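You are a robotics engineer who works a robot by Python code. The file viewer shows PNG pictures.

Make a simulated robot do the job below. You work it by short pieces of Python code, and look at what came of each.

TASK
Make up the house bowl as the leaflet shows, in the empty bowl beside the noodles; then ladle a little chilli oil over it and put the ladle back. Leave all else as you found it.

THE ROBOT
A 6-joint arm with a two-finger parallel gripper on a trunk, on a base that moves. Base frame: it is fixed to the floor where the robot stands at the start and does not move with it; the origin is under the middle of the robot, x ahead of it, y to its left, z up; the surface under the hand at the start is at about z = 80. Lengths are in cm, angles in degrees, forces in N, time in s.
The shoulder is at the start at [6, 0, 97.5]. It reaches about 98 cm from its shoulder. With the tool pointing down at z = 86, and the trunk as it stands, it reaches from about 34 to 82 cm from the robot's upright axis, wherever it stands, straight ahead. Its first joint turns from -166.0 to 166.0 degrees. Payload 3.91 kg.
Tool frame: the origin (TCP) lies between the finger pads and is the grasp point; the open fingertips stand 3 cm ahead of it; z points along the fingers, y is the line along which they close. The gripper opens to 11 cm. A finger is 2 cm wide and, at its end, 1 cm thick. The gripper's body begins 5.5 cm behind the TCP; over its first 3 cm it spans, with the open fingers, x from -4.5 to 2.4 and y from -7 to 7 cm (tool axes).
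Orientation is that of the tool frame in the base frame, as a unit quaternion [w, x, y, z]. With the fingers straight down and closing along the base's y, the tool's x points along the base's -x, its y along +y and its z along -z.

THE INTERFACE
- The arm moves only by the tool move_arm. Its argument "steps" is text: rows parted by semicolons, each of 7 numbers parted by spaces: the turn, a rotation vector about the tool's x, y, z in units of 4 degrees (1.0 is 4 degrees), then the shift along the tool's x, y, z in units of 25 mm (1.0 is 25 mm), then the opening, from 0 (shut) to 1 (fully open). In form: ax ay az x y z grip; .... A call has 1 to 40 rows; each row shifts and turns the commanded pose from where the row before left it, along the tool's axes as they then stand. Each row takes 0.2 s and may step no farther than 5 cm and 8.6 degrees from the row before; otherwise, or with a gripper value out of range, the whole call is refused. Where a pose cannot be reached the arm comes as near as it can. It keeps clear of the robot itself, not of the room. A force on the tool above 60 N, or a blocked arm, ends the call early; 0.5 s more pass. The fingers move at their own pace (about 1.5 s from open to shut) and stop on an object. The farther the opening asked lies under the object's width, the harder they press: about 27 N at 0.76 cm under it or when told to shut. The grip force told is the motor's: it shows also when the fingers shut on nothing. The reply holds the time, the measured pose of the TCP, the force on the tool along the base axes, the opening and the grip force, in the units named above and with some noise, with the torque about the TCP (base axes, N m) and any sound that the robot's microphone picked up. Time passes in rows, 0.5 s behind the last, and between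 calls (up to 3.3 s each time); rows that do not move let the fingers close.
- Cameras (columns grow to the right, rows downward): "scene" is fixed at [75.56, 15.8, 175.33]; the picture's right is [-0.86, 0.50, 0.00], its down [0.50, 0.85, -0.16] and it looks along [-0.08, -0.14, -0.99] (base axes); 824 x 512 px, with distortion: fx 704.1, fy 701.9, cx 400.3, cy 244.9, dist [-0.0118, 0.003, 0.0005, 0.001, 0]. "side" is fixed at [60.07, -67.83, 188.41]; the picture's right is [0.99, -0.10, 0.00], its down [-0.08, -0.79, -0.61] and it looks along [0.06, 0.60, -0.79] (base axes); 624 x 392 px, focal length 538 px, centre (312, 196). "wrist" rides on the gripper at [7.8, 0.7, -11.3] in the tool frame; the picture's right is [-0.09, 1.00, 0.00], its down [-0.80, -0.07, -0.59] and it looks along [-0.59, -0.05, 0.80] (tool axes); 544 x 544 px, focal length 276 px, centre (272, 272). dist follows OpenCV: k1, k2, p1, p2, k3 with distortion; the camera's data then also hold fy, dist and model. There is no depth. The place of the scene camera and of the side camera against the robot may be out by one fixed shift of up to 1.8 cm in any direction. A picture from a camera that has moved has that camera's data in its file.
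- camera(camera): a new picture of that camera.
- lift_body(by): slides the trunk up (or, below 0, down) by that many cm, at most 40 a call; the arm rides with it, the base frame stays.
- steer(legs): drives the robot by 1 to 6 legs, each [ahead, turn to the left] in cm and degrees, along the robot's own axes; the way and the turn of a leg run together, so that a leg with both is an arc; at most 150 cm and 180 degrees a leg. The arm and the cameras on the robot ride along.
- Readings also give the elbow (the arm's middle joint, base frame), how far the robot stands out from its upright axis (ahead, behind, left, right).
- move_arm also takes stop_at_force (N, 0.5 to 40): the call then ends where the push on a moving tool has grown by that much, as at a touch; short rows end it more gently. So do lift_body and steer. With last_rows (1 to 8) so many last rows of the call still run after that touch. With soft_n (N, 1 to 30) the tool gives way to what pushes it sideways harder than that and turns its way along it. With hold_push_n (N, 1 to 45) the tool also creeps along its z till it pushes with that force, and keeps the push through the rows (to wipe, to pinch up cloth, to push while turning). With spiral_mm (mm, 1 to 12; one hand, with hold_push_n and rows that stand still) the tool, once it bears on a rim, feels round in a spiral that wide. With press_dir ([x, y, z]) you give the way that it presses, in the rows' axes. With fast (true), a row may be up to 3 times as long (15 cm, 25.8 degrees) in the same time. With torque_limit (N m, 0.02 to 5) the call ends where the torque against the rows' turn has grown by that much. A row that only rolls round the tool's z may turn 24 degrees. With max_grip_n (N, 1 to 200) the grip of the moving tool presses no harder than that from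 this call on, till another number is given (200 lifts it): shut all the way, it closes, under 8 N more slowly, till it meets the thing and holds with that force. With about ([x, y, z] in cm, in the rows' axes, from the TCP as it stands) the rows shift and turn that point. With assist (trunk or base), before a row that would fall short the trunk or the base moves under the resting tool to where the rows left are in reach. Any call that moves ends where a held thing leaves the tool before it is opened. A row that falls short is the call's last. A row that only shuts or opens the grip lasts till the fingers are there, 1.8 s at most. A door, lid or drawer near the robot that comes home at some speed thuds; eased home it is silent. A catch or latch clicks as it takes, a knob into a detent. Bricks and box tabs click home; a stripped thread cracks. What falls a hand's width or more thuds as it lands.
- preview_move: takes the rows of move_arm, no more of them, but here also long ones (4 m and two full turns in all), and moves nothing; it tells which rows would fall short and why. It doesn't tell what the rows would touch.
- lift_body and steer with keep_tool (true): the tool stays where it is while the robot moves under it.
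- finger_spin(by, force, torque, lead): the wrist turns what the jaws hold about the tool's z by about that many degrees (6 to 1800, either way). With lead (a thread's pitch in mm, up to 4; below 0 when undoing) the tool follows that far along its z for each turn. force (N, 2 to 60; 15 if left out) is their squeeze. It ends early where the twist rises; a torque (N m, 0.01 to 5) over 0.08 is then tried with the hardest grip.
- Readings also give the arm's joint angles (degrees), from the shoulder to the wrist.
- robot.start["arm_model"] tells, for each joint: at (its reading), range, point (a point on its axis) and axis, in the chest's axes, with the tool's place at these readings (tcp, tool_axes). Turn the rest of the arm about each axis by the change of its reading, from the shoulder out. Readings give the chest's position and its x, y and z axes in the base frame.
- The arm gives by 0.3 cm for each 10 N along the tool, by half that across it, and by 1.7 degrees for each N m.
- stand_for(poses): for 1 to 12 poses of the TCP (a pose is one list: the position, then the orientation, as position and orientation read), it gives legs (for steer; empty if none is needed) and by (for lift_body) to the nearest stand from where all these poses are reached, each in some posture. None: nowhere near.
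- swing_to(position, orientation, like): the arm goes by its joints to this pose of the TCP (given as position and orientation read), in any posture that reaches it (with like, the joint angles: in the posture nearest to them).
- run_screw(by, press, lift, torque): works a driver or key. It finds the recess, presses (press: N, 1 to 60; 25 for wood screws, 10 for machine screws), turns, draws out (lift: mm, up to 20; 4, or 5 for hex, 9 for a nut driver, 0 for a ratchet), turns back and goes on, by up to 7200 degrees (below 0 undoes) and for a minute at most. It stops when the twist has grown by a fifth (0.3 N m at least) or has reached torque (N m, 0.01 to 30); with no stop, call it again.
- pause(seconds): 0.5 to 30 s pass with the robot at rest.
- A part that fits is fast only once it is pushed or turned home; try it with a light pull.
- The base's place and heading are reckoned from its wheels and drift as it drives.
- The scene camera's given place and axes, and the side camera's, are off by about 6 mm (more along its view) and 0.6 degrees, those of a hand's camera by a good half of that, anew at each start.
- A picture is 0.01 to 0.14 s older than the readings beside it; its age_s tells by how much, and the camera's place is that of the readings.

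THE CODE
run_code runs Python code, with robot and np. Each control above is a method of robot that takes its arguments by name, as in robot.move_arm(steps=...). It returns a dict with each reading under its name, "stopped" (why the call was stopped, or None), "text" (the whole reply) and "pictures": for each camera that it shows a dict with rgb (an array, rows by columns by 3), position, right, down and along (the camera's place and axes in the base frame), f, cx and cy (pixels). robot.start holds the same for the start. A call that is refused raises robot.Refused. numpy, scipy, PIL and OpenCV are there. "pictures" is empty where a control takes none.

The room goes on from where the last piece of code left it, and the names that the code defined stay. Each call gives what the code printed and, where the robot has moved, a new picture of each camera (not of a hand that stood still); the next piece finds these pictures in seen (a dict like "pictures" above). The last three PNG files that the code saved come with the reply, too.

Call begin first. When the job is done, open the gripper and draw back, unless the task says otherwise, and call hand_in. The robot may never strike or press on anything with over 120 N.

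Request:
begin()

```text
The code runs in /workdir/runs/start0.
time_s: 0.0
position: [36.81, 22.08, 107.53]
orientation: [0.0, -0.001, 1.0, 0.0]
wrist_force: [-0.4, -0.2, -0.2]
torque: [-0.02, 0.0, 0.01]
opening: 11.02
finger_force: 0.1
joint angles: [-35.7, -2.6, 0.0, 113.4, 0.0, 69.2, 35.7]
elbow: [7.42, 1.18, 137.43]
trunk travel left (down, up): [-40.0, 21.0]
robot x, y, heading: [-0.14, 0.17, -0.1]
stands out: [42.2, 26.0, 29.1, 26.3]
chest position: [-0.11, 0.05, 97.47]
chest axes: [[1.0, 0.0, 0.0], [0.0, 1.0, 0.0], [0.0, 0.0, 1.0]]
at 0 s; pictures: scene, wrist, side
```

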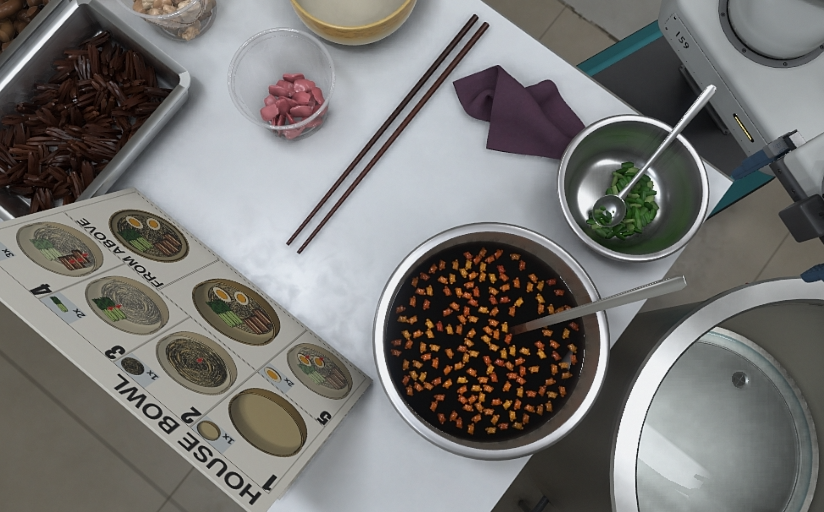

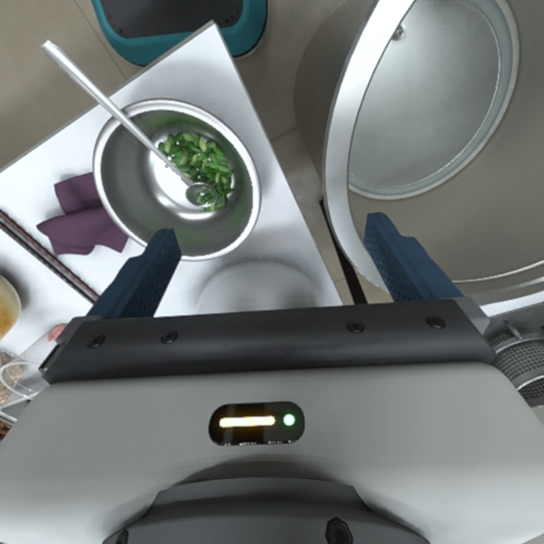

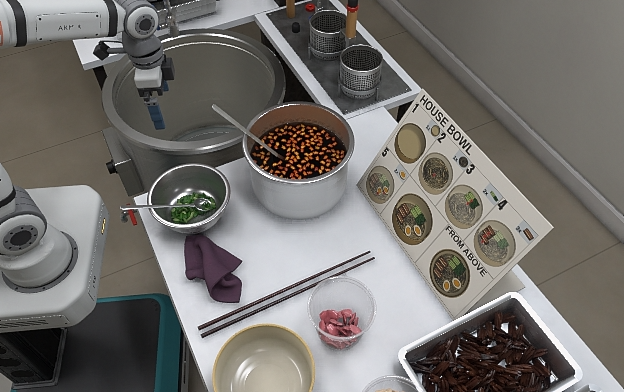

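```python
from PIL import Image
import os
print(robot.start.keys())
print(robot.start['arm_model'])
P=robot.start['pictures']
for k,v in P.items():
    print(k,{a:b for a,b in v.items() if a!='rgb'})
im=Image.fromarray(P['scene']['rgb'])
c=im.crop((0,170,400,512)).rotate(145,expand=True,resample=Image.BICUBIC); c=c.resize((c.width*3,c.height*3),Image.LANCZOS); c.save('a.png')
im=Image.fromarray(P['side']['rgb'])
c=im.crop((340,70,570,330)); c=c.resize((c.width*5,c.height*5),Image.LANCZOS); c.save('b.png')
```

```text
dict_keys(['stopped', 'text', 'time_s', 'position', 'orientation', 'wrist_force', 'torque', 'opening', 'finger_force', 'joint angles', 'elbow', 'trunk travel left (down, up)', 'robot x, y, heading', 'stands out', 'chest position', 'chest axes', 'pictures', 'arm_model'])
{'at': [-35.67, -2.56, 0.0, 113.35, 0.0, 69.2, 35.67], 'range': [[-164.0, 164.0], [-84.0, 118.0], [0.0, 0.0], [2.0, 147.0], [-164.0, 164.0], [-115.0, 115.0], [-172.0, 172.0]], 'point': [[6.0, 0.0, -15.98], [6.0, 0.0, 0.02], [5.56, -0.32, 12.0], [7.61, 1.16, 40.14], [17.7, 8.39, 39.48], [36.8, 22.11, 30.54], [36.8, 22.11, 23.54]], 'axis': [[0.0, 0.0, -1.0], [-0.5831, 0.8124, 0.0], [0.0, 0.0, 0.0], [-0.5831, 0.8124, 0.0], [0.7595, 0.5451, -0.355], [-0.5831, 0.8124, 0.0], [0.0, 0.0, -1.0]], 'slides': [False, False, False, False, False, False, False], 'tcp': [36.8, 22.11, 10.04], 'tool_axes': [[-1.0, -0.0001, 0.0], [-0.0001, 1.0, 0.0], [0.0, 0.0, -1.0]]}
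scene {'position': array([ 75.56,  15.8 , 175.33]), 'right': array([-0.8632,  0.5049,  0.    ]), 'down': array([ 0.4981,  0.8515, -0.164 ]), 'along': array([-0.0828, -0.1416, -0.9865]), 'f': 704.1, 'cx': 400.3, 'cy': 244.9, 'fy': 701.9, 'dist': array([-0.0118,  0.003 ,  0.0005,  0.001 ,  0.    ]), 'model': 'radial', 'age_s': 0.039}
wrist {'position': array([ 29.  ,  22.8 , 118.78]), 'right': array([ 8.91e-02,  9.96e-01, -4.00e-04]), 'down': array([ 0.8002, -0.0713,  0.5955]), 'along': array([ 0.5931, -0.0534, -0.8034]), 'f': 275.7, 'cx': 272.0, 'cy': 272.0, 'age_s': 0.018}
side {'position': array([ 60.07, -67.83, 188.41]), 'right': array([ 0.9947, -0.1029,  0.    ]), 'down': array([-0.0818, -0.7903, -0.6072]), 'along': array([ 0.0625,  0.604 , -0.7945]), 'f': 538.5, 'cx': 312.0, 'cy': 196.0, 'age_s': 0.043}
at 0 s; pictures: a.png, b.png
```

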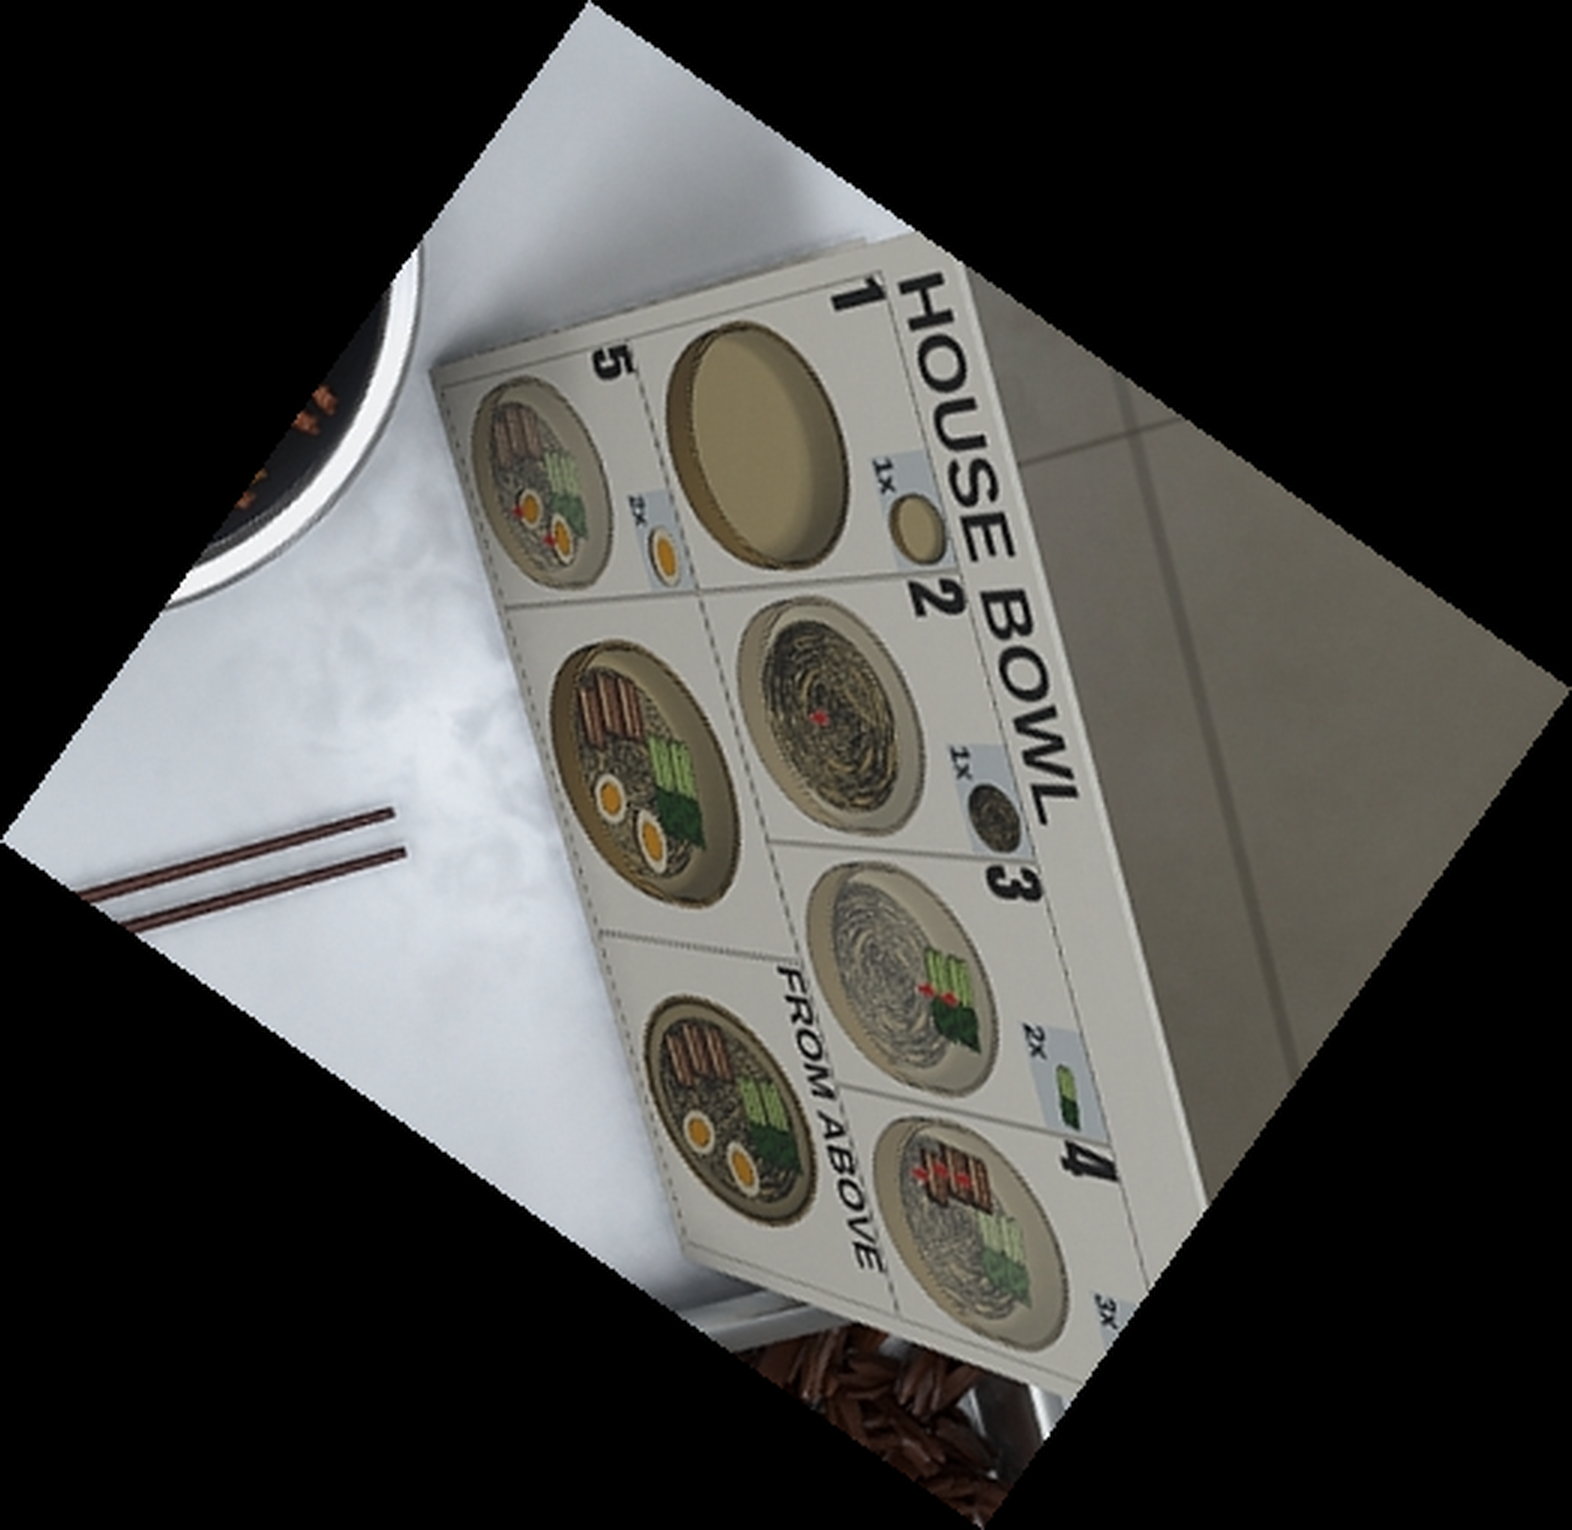

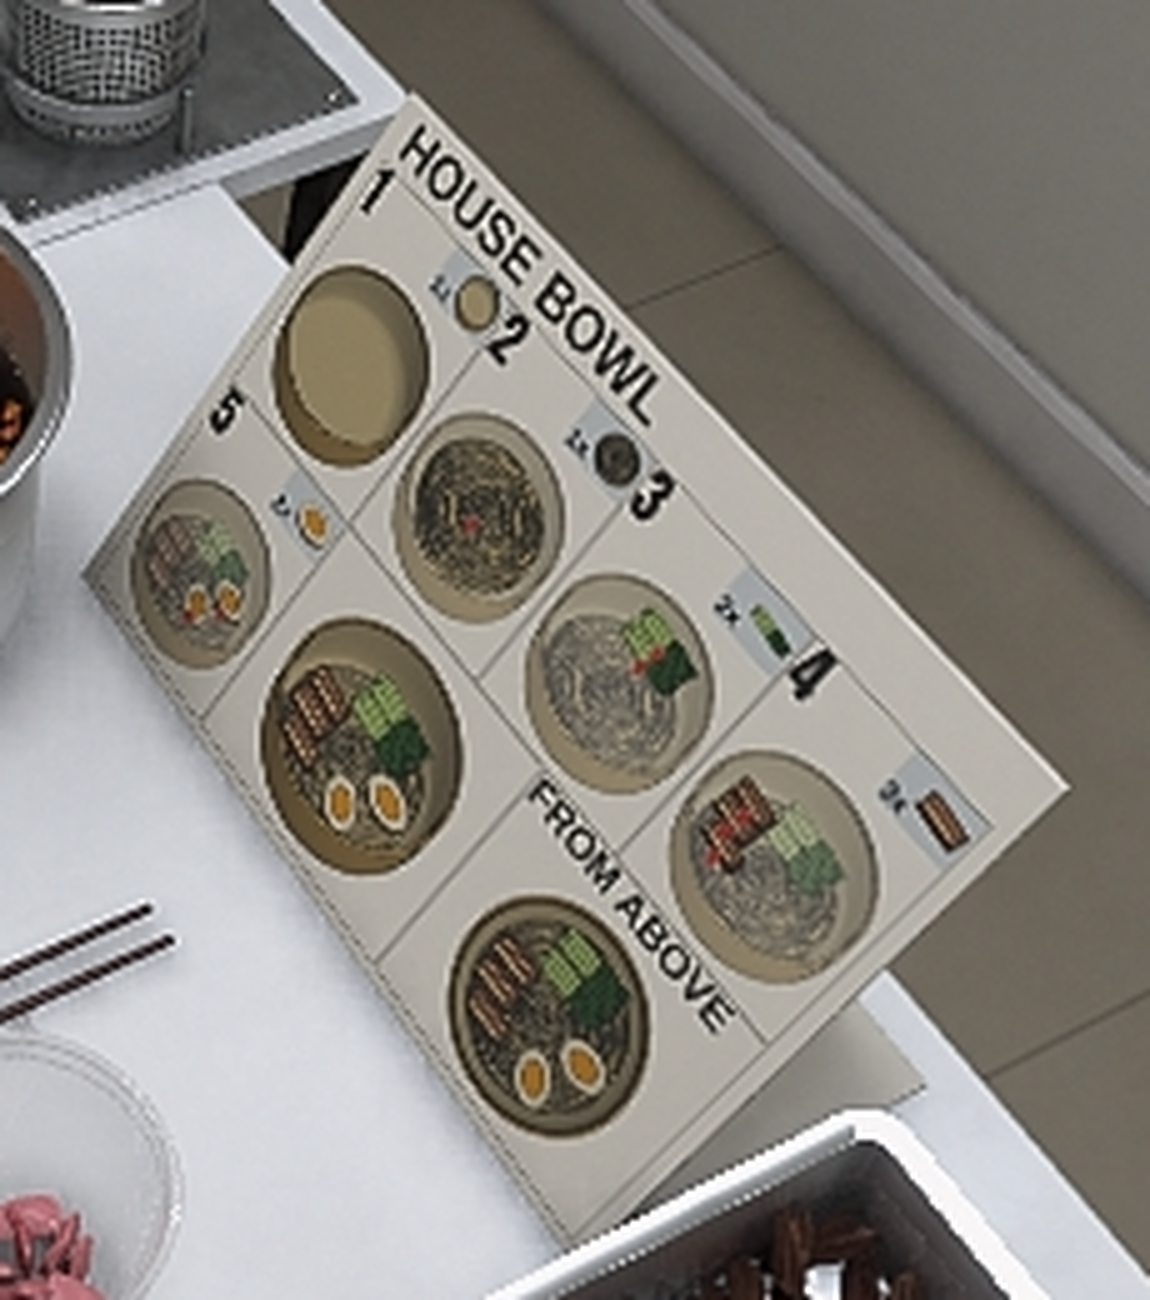

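```python
import cv2, json
from scipy.spatial.transform import Rotation as Rot
np.set_printoptions(precision=2,suppress=True,linewidth=150)
def ray(c,u,v):
    fy=c.get('fy',c['f'])
    if 'dist' in c:
        K=np.array([[c['f'],0,c['cx']],[0,fy,c['cy']],[0,0,1]])
        x,y=cv2.undistortPoints(np.array([[[u,v]]],float),K,np.array(c['dist'],float)).ravel()
    else:
        x=(u-c['cx'])/c['f']; y=(v-c['cy'])/fy
    d=np.array(c['along'])+x*np.array(c['right'])+y*np.array(c['down'])
    return np.array(c['position'],float),d/np.linalg.norm(d)
def onz(c,u,v,z):
    o,d=ray(c,u,v); return o+d*(z-o[2])/d[2]
def proj(c,p):
    q=np.atleast_2d(np.array(p,float))-c['position']
    x=q@c['right']/(q@c['along']); y=q@c['down']/(q@c['along'])
    if 'dist' in c:
        k1,k2,p1,p2,k3=c['dist']; r2=x*x+y*y; f=1+k1*r2+k2*r2*r2+k3*r2**3
        x,y=x*f+2*p1*x*y+p2*(r2+2*x*x), y*f+p1*(r2+2*y*y)+2*p2*x*y
    return np.squeeze(np.stack([c['cx']+c['f']*x,c['cy']+c.get('fy',c['f'])*y],-1))
def tri(*obs):
    A=np.zeros((3,3));b=np.zeros(3);R=[]
    for c,u,v in obs:
        o,d=ray(c,u,v);M=np.eye(3)-np.outer(d,d);A+=M;b+=M@o;R.append((o,M))
    p=np.linalg.solve(A,b)
    return p,np.array([np.linalg.norm(M@(p-o)) for o,M in R])
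S0=P['scene'];D0=P['side'];W0=P['wrist']
for n,o in dict(ch1=[(S0,289,243),(D0,369,251)],ch2=[(S0,300,251),(D0,374,257)],ch3=[(S0,476,16),(D0,199,327)],ladle=[(S0,683,283),(D0,214,106)],spoon=[(S0,712,89),(D0,121,208),(W0,47,44)],leafbl=[(S0,371,381),(D0,357,185)],corner=[(S0,733,181),(W0,214,21)]).items():
    print(n,tri(*o))
print(onz(S0,500,8,80),onz(S0,733,181,80),onz(S0,490,511,80),onz(S0,353,5,84))
print(onz(D0,210,391,80),onz(D0,134,198,80),onz(D0,383,107,80),onz(D0,610,380,80),onz(D0,263,370,86))
```

```text
ch1 (array([80.04, -5.01, 83.32]), array([0.41, 0.41]))
ch2 (array([80.55, -4.33, 79.51]), array([0.68, 0.68]))
ch3 (array([ 42.04, -19.94,  84.  ]), array([0.38, 0.38]))
ladle (array([ 47.24,  23.36, 104.8 ]), array([0.19, 0.19]))
spoon (array([25.63,  6.32, 92.5 ]), array([0.31, 0.31, 0.51]))
leafbl (array([80.21, 16.02, 81.18]), array([0.05, 0.05]))
corner (array([24.99, 17.64, 83.77]), array([0., 0.]))
[ 37.32 -20.85  80.  ] [22.9  17.72 80.  ] [75.22 38.15 80.  ] [ 56.4  -30.07  84.  ]
[ 43.45 -31.78  80.  ] [23.8  18.58 80.  ] [92.43 44.78 80.  ] [123.37 -37.86  80.  ] [ 54.44 -30.82  86.  ]
at 0 s; pictures: none, as the robot has not moved
```

```python
last=robot.start
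def q2R(q): return Rot.from_quat([q[1],q[2],q[3],q[0]]).as_matrix()
def R2q(R):
    q=Rot.from_matrix(R).as_quat(); return [float(q[3]),float(q[0]),float(q[1]),float(q[2])]
def Rz(a): return Rot.from_euler('z',a,degrees=True).as_matrix()
def Ry(a): return Rot.from_euler('y',a,degrees=True).as_matrix()
def Rx(a): return Rot.from_euler('x',a,degrees=True).as_matrix()
RD=np.diag([-1.,1,-1])
def Rdown(yaw,tilt=0,roll=0):
    # yaw: heading the camera looks to (-x tool); tilt>0: fingers point forward along heading
    return Rz(yaw)@Ry(-tilt)@Rx(roll)@RD
G=1.0
def pose(): return np.array(last['position'],float),q2R(last['orientation'])
def rep(r,full=False):
    global last
    last=r
    R=q2R(r['orientation'])
    print('t',r['time_s'],'p',r['position'],'z',R[:,2],'y',R[:,1],'F',r['wrist_force'],'T',r['torque'],'op',r['opening'],'ff',r['finger_force'],'J',r['joint angles'],'stop',r['stopped'])
    known=('time_s','position','orientation','wrist_force','torque','opening','finger_force','joint angles','elbow','trunk travel','robot x','stands out','chest ')
    for l in r['text'].split('\n'):
        if full or not l.startswith(known): print('   |',l)
    return r
def mkrows(wps,step=2.5,astep=6,start=None,g=None):
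    p,R=start if start is not None else pose()
    rows=[]
    for w in wps:
        p1=np.array(w[0],float) if w[0] is not None else p; R1=w[1] if w[1] is not None else R
        gg=w[2] if len(w)>2 and w[2] is not None else (G if g is None else g)
        rv=Rot.from_matrix(R.T@R1).as_rotvec()
        n=max(1,int(np.ceil(np.linalg.norm(p1-p)/step-1e-6)),int(np.ceil(np.degrees(np.linalg.norm(rv))/astep-1e-6)))
        Rc=R
        for i in range(n):
            d=Rc.T@(p1-p)/n
            rows.append(list(np.degrees(rv)/n/4)+list(d/2.5)+[gg])
            Rc=Rc@Rot.from_rotvec(rv/n).as_matrix()
        p,R=p1,R1
    return rows
def txt(rows): return ';'.join(' '.join('%.4f'%x for x in r) for r in rows)
def runrows(rows,quiet=False,**kw):
    global last
    for i in range(0,len(rows),40):
        r=robot.move_arm(steps=txt(rows[i:i+40]),**kw); last=r
        if r['stopped']: break
    if not quiet or r['stopped']: rep(r)
    return r
def go(p=None,R=None,g=None,step=2.5,astep=6,quiet=False,**kw):
    global G
    if g is not None: G=g
    return runrows(mkrows([(p,R)],step,astep),quiet=quiet,**kw)
def path(wps,step=2.5,astep=6,quiet=False,**kw):
    return runrows(mkrows(wps,step,astep),quiet=quiet,**kw)
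def prev(wps,step=4,astep=8):
    rows=mkrows(wps,step,astep)
    if len(rows)>40: rows=mkrows(wps,step*3,astep*3)
    r=robot.preview_move(steps=txt(rows)); print(r['text']); return r
def snap(n='wrist'):
    r=robot.camera(camera=n); return r['pictures'][n]
def save(c,name,box=None,s=2,rot=0):
    im=Image.fromarray(c['rgb'])
    if box: im=im.crop(box)
    im=im.resize((int(im.width*s),int(im.height*s)),Image.LANCZOS)
    if rot: im=im.rotate(rot,expand=True,resample=Image.BICUBIC)
    im.save(name)
r=robot.lift_body(by=20); rep(r,True)
prev([([40,10,135],None),([45,-25,140],Rdown(-55,20))])
```

```text
t 3.0 p [36.8, 22.03, 127.38] z [ 0.  0. -1.] y [-0.  1.  0.] F [0.4, -1.8, 0.1] T [0.03, -0.06, -0.02] op 11.02 ff 0.2 J [-35.6, -2.5, 0.0, 113.3, 0.0, 69.3, 35.6] stop None
   | time_s: 3.0
   | position: [36.8, 22.03, 127.38]
   | orientation: [0.0, -0.001, 1.0, 0.0]
   | wrist_force: [0.4, -1.8, 0.1]
   | torque: [0.03, -0.06, -0.02]
   | opening: 11.02
   | finger_force: 0.2
   | joint angles: [-35.6, -2.5, 0.0, 113.3, 0.0, 69.3, 35.6]
   | elbow: [7.72, 0.95, 157.49]
   | trunk travel left (down, up): [-60.0, 1.0]
   | robot x, y, heading: [-0.14, 0.17, -0.1]
   | stands out: [42.3, 26.0, 29.1, 26.3]
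   | chest position: [0.13, -0.04, 117.34]
   | chest axes: [[1.0, 0.0, -0.0001], [0.0, 1.0, -0.0001], [0.0001, 0.0001, 1.0]]
every row is in reach
at 3 s; pictures: scene, wrist, side
```

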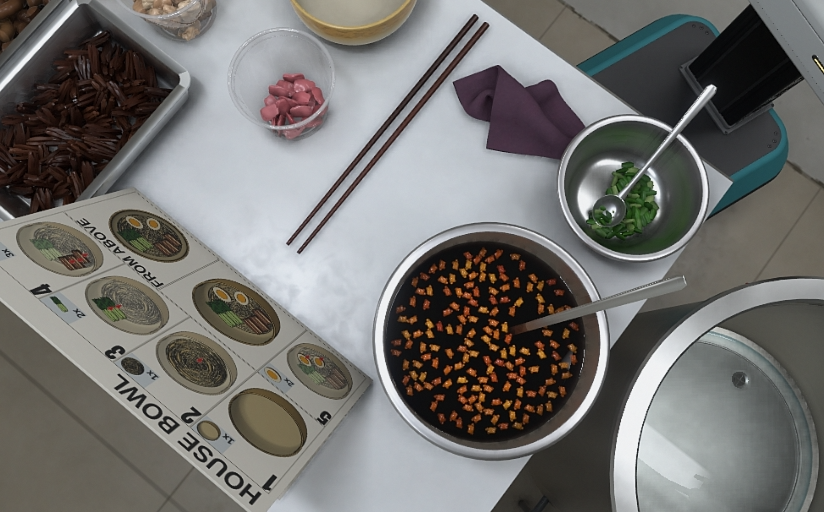

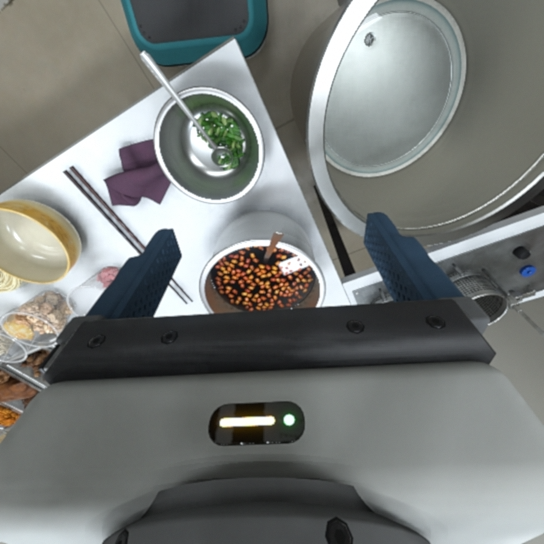

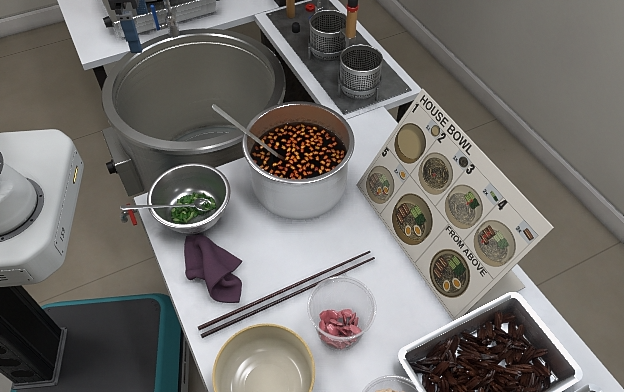

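```python
path([([40,10,135],None),([45,-25,135],Rdown(-55,25))])
W1=snap(); save(W1,'a.png',(0,0,544,330),3,180)
```

```text
t 7.6 p [44.88, -25.09, 135.28] z [ 0.25 -0.34 -0.91] y [0.82 0.58 0.  ] F [0.6, 0.6, -0.3] T [0.02, 0.01, 0.01] op 11.02 ff 0.0 J [27.9, -3.4, 0.0, 105.0, -13.2, 56.5, 32.2] stop None
   | joints allow a turn about the tool's z of: [140.0, -200.0]
at 8 s; pictures: scene, wrist, side, a.png
```

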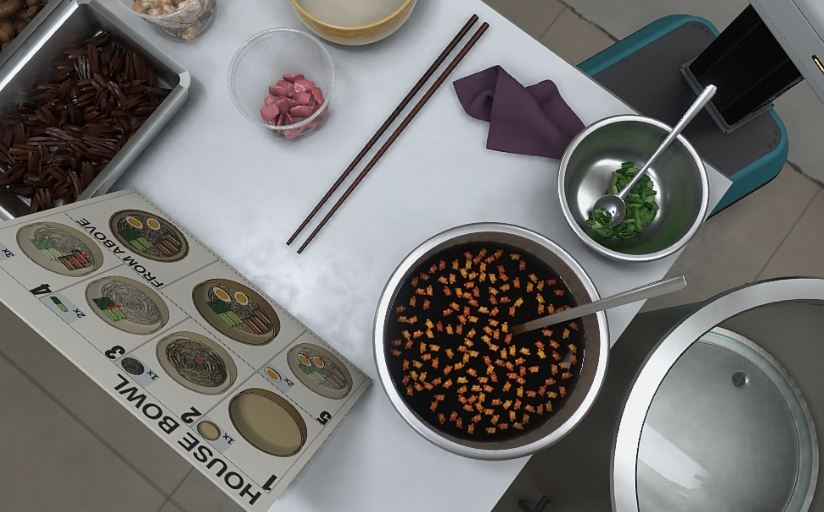

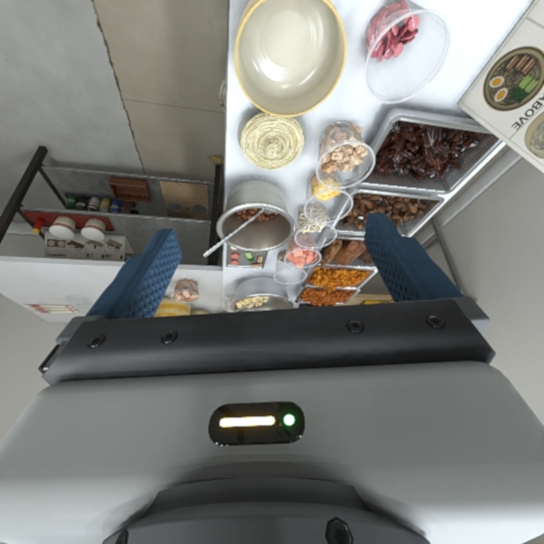

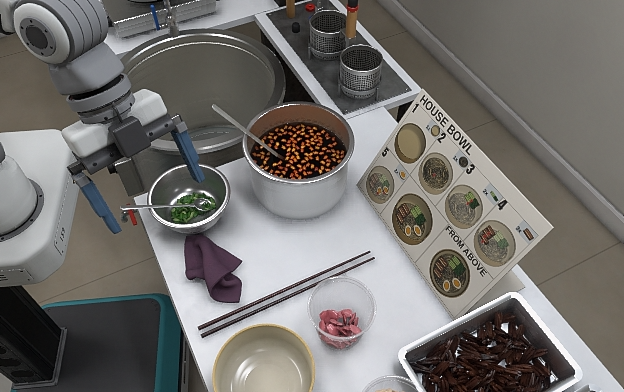

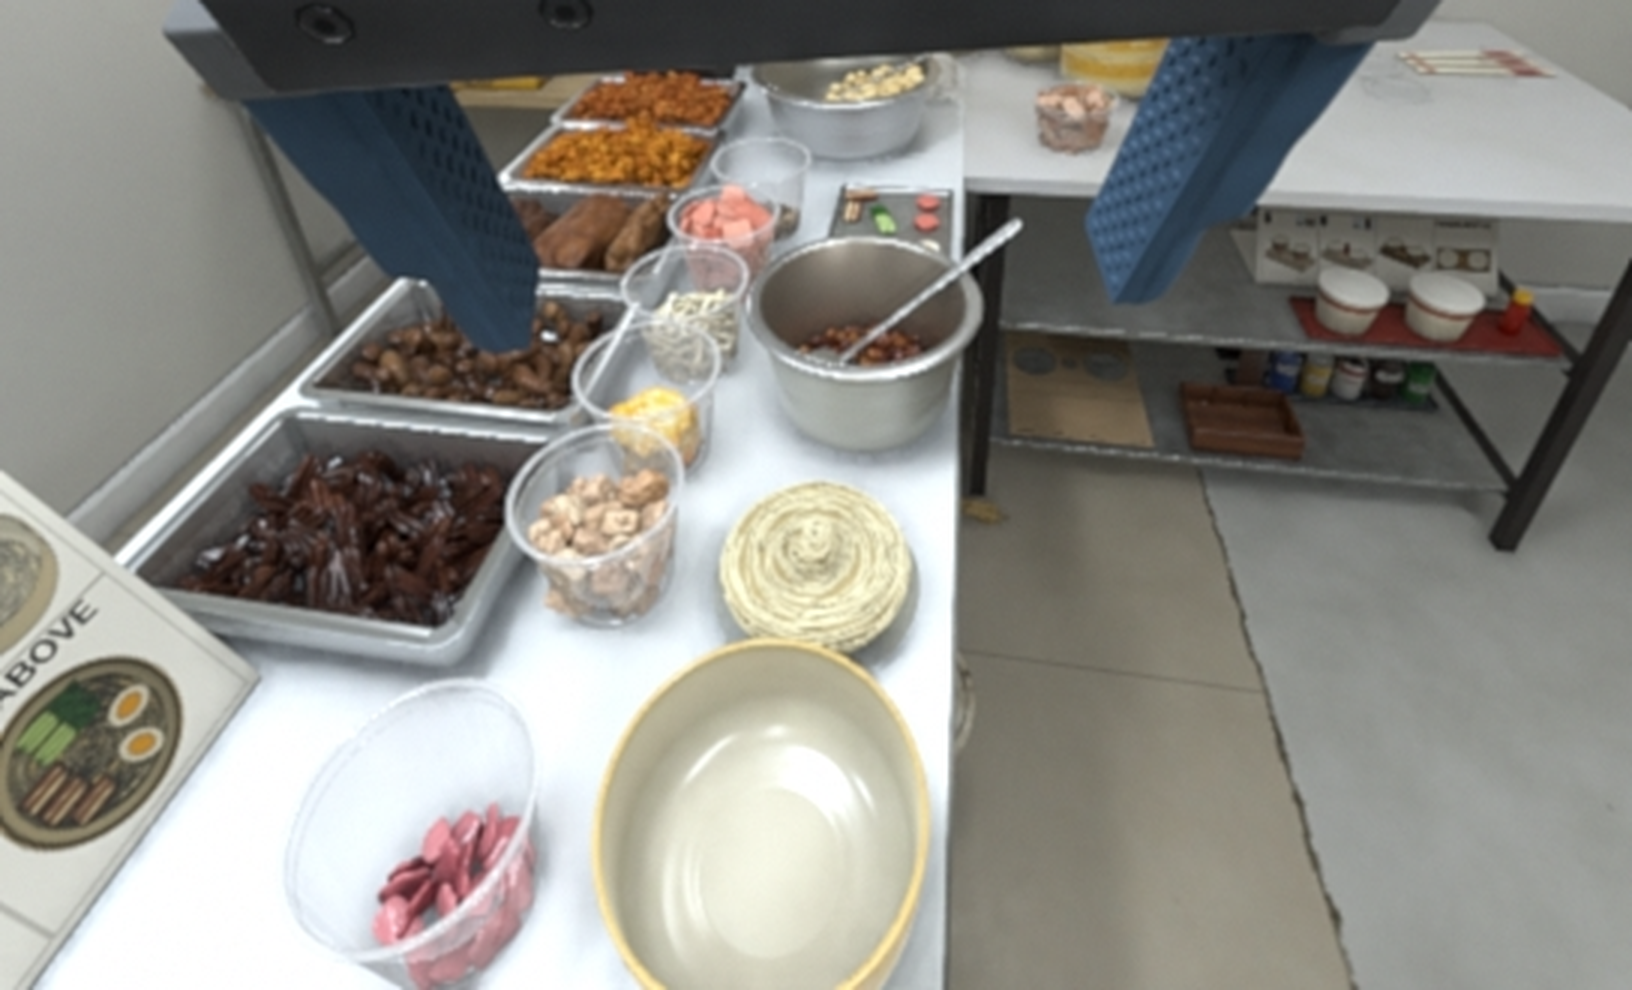

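```python
def a2p(x,y,box=(0,0,544,330),s=3): return box[2]-x/s-0.5, box[3]-y/s-0.5
for n,(x,y,z) in dict(bowl=(765,850,87),nood=(815,560,84),pot=(865,300,93),trayfl=(842,185,81),trayfr=(950,190,81),edge1=(947,980,80),edge2=(960,400,80),edge3=(963,190,80),t2=(1630,220,80),leg=(1505,550,0),leg1=(975,495,0)).items():
    print(n,onz(W1,*a2p(x,y),z))
go([52,-55,135],Rdown(-65,10))
W2=snap(); save(W2,'a.png',(0,0,544,330),3,180)
```

```text
bowl [ 54.39 -31.83  87.  ]
nood [ 62.39 -50.7   84.  ]
pot [ 68.79 -71.8   93.  ]
trayfl [  92.15 -109.06   81.  ]
trayfr [  77.21 -114.82   81.  ]
edge1 [ 44.13 -33.93  80.  ]
edge2 [ 60.3  -76.43  80.  ]
edge3 [  76.12 -117.32   80.  ]
t2 [  -4.96 -148.83   80.  ]
leg [ -16.39 -166.93    0.  ]
leg1 [  75.19 -131.45    0.  ]
t 10.7 p [51.6, -54.6, 134.7] z [ 0.07 -0.16 -0.98] y [ 0.91  0.42 -0.  ] F [-0.4, 0.4, 0.2] T [0.0, 0.03, -0.02] op 11.02 ff 0.0 J [49.3, 53.6, 0.0, 15.3, -3.0, 101.2, 15.1] stop None
   | joints allow a turn about the tool's z of: [150.0, -180.0]
at 11 s; pictures: scene, wrist, side, a.png
```

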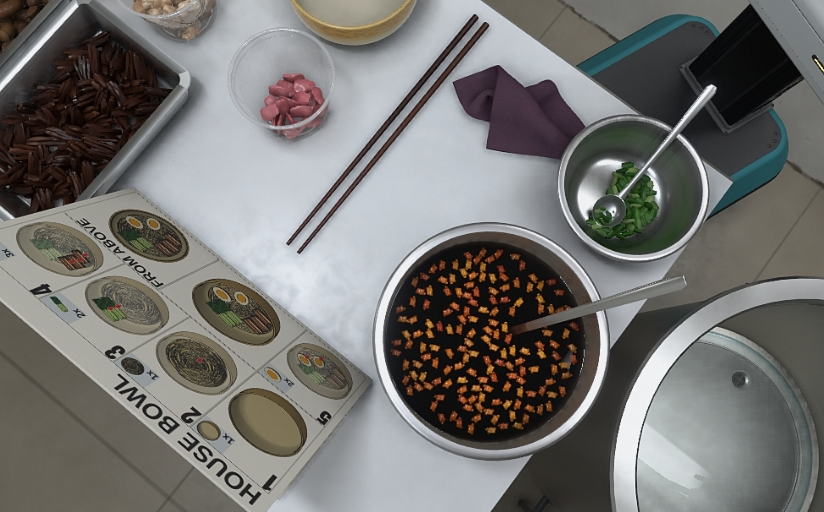

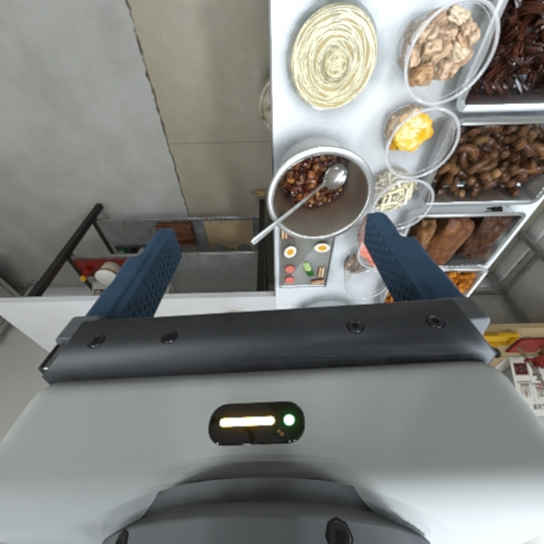

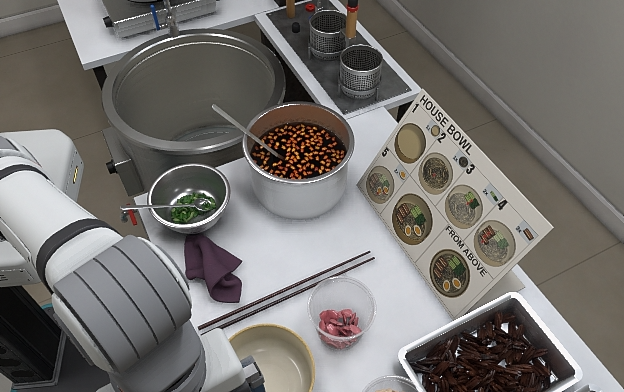

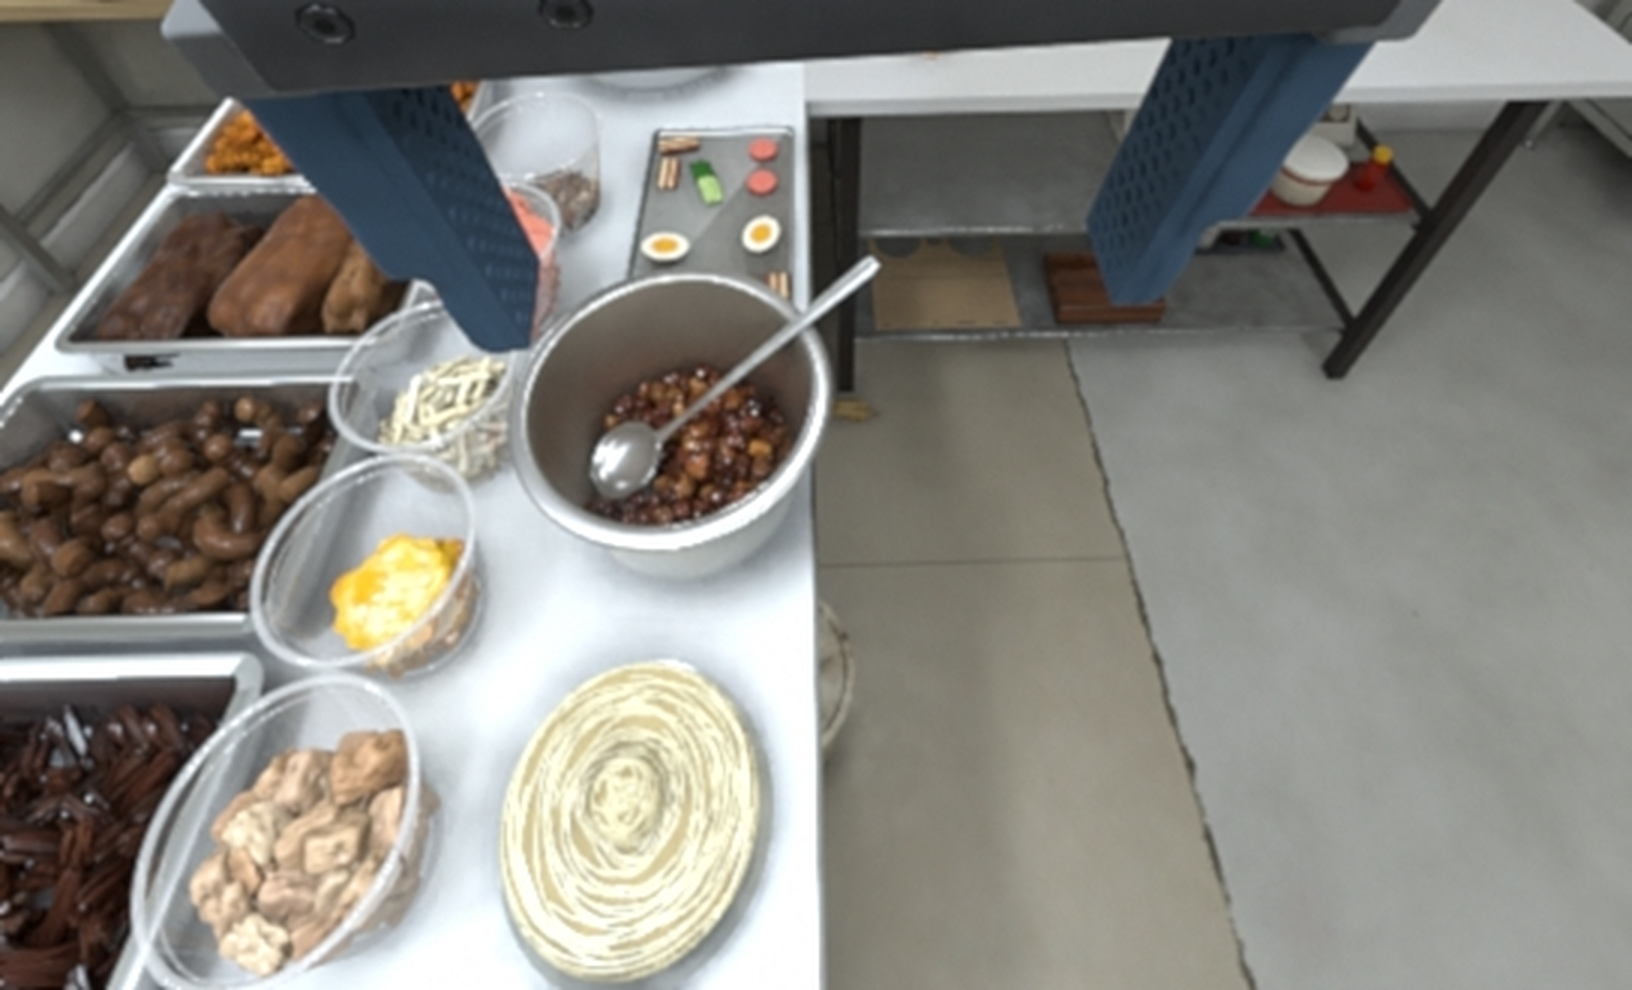

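```python
go([45,-25,132],Rdown(-20,10))
for n,o in dict(bl=[(S0,371,381),(D0,357,185)],br=[(S0,133,188),(D0,453,320)],tl=[(S0,256,520),(D0,422,89)], c1=[(S0,267,422),(D0,410,143)], cA=[(S0,148,235),(D0,449,273)],c4=[(S0,60,249),(D0,495,243)],c5=[(S0,319,371),(D0,380,184)]).items():
    print(n,tri(*o))
```

```text
t 14.0 p [45.19, -25.0, 132.29] z [ 0.17 -0.06 -0.98] y [ 0.34  0.94 -0.  ] F [-0.7, 0.1, -0.2] T [0.01, -0.01, 0.0] op 11.02 ff 0.1 J [33.5, 3.3, 0.0, 99.8, 2.4, 67.1, -14.1] stop None
   | joints allow a turn about the tool's z of: [180.0, -150.0]
bl (array([80.21, 16.02, 81.18]), array([0.05, 0.05]))
br (array([ 95.  , -22.82,  81.95]), array([0.26, 0.26]))
tl (array([ 94.29,  21.6 , 106.99]), array([0.14, 0.14]))
c1 (array([91.18, 14.12, 97.6 ]), array([0.01, 0.01]))
cA (array([ 95.22, -14.28,  86.88]), array([0.13, 0.13]))
c4 (array([102.23, -14.25,  97.6 ]), array([0.01, 0.01]))
c5 (array([84.89, 11.69, 86.37]), array([0., 0.]))
at 14 s; pictures: scene, wrist, side
```

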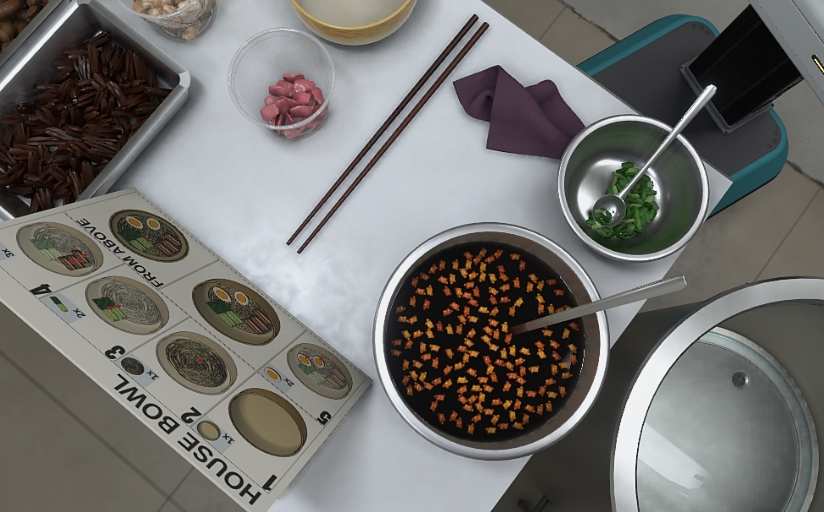

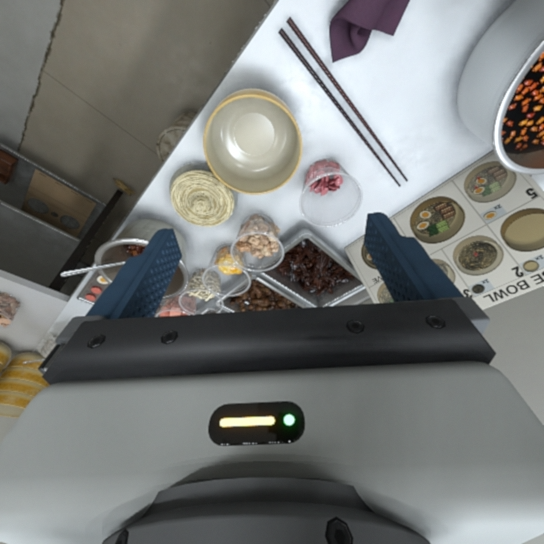

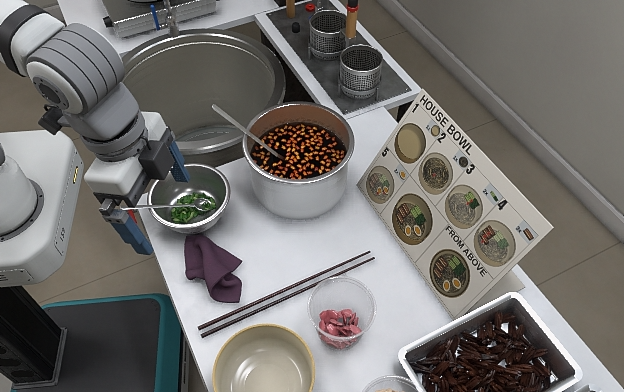

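```python
R=Rdown(21,35)
prev([([60,-15,125],R),([80,-14,106],R)])
path([([60,-15,125],R),([80,-14,106],R)])
L1=snap()
bl=np.array([80.21,16.02,81.18]);br=np.array([95,-22.82,81.6]);tl=np.array([94.29,21.6,106.99])
def rect(c,name,s=36,w=(-2,44),h=(-2,32)):
    ex=(br-bl)/np.linalg.norm(br-bl); ey=tl-bl; ey-=ex*(ey@ex); ey/=np.linalg.norm(ey)
    X,Y=np.meshgrid(np.arange(w[0],w[1],1/s),np.arange(h[1],h[0],-1/s))
    pts=bl+X.reshape(-1,1)*ex+Y.reshape(-1,1)*ey
    uv=proj(c,pts).astype(np.float32).reshape(X.shape+(2,))
    Image.fromarray(cv2.remap(c['rgb'],uv[...,0],uv[...,1],cv2.INTER_LANCZOS4)).save(name)
rect(L1,'a.png'); rect(S0,'b.png')
```

```text
every row is in reach
t 18.5 p [79.89, -13.67, 105.86] z [ 0.53  0.21 -0.82] y [-0.36  0.93  0.  ] F [-0.8, 0.0, 0.3] T [0.01, -0.03, 0.02] op 11.02 ff 0.1 J [15.9, 49.4, 0.0, 75.0, 39.4, 33.0, -66.3] stop None
   | joints allow a turn about the tool's z of: [240.0, -100.0]
at 18 s; pictures: scene, wrist, side, a.png, b.png
```

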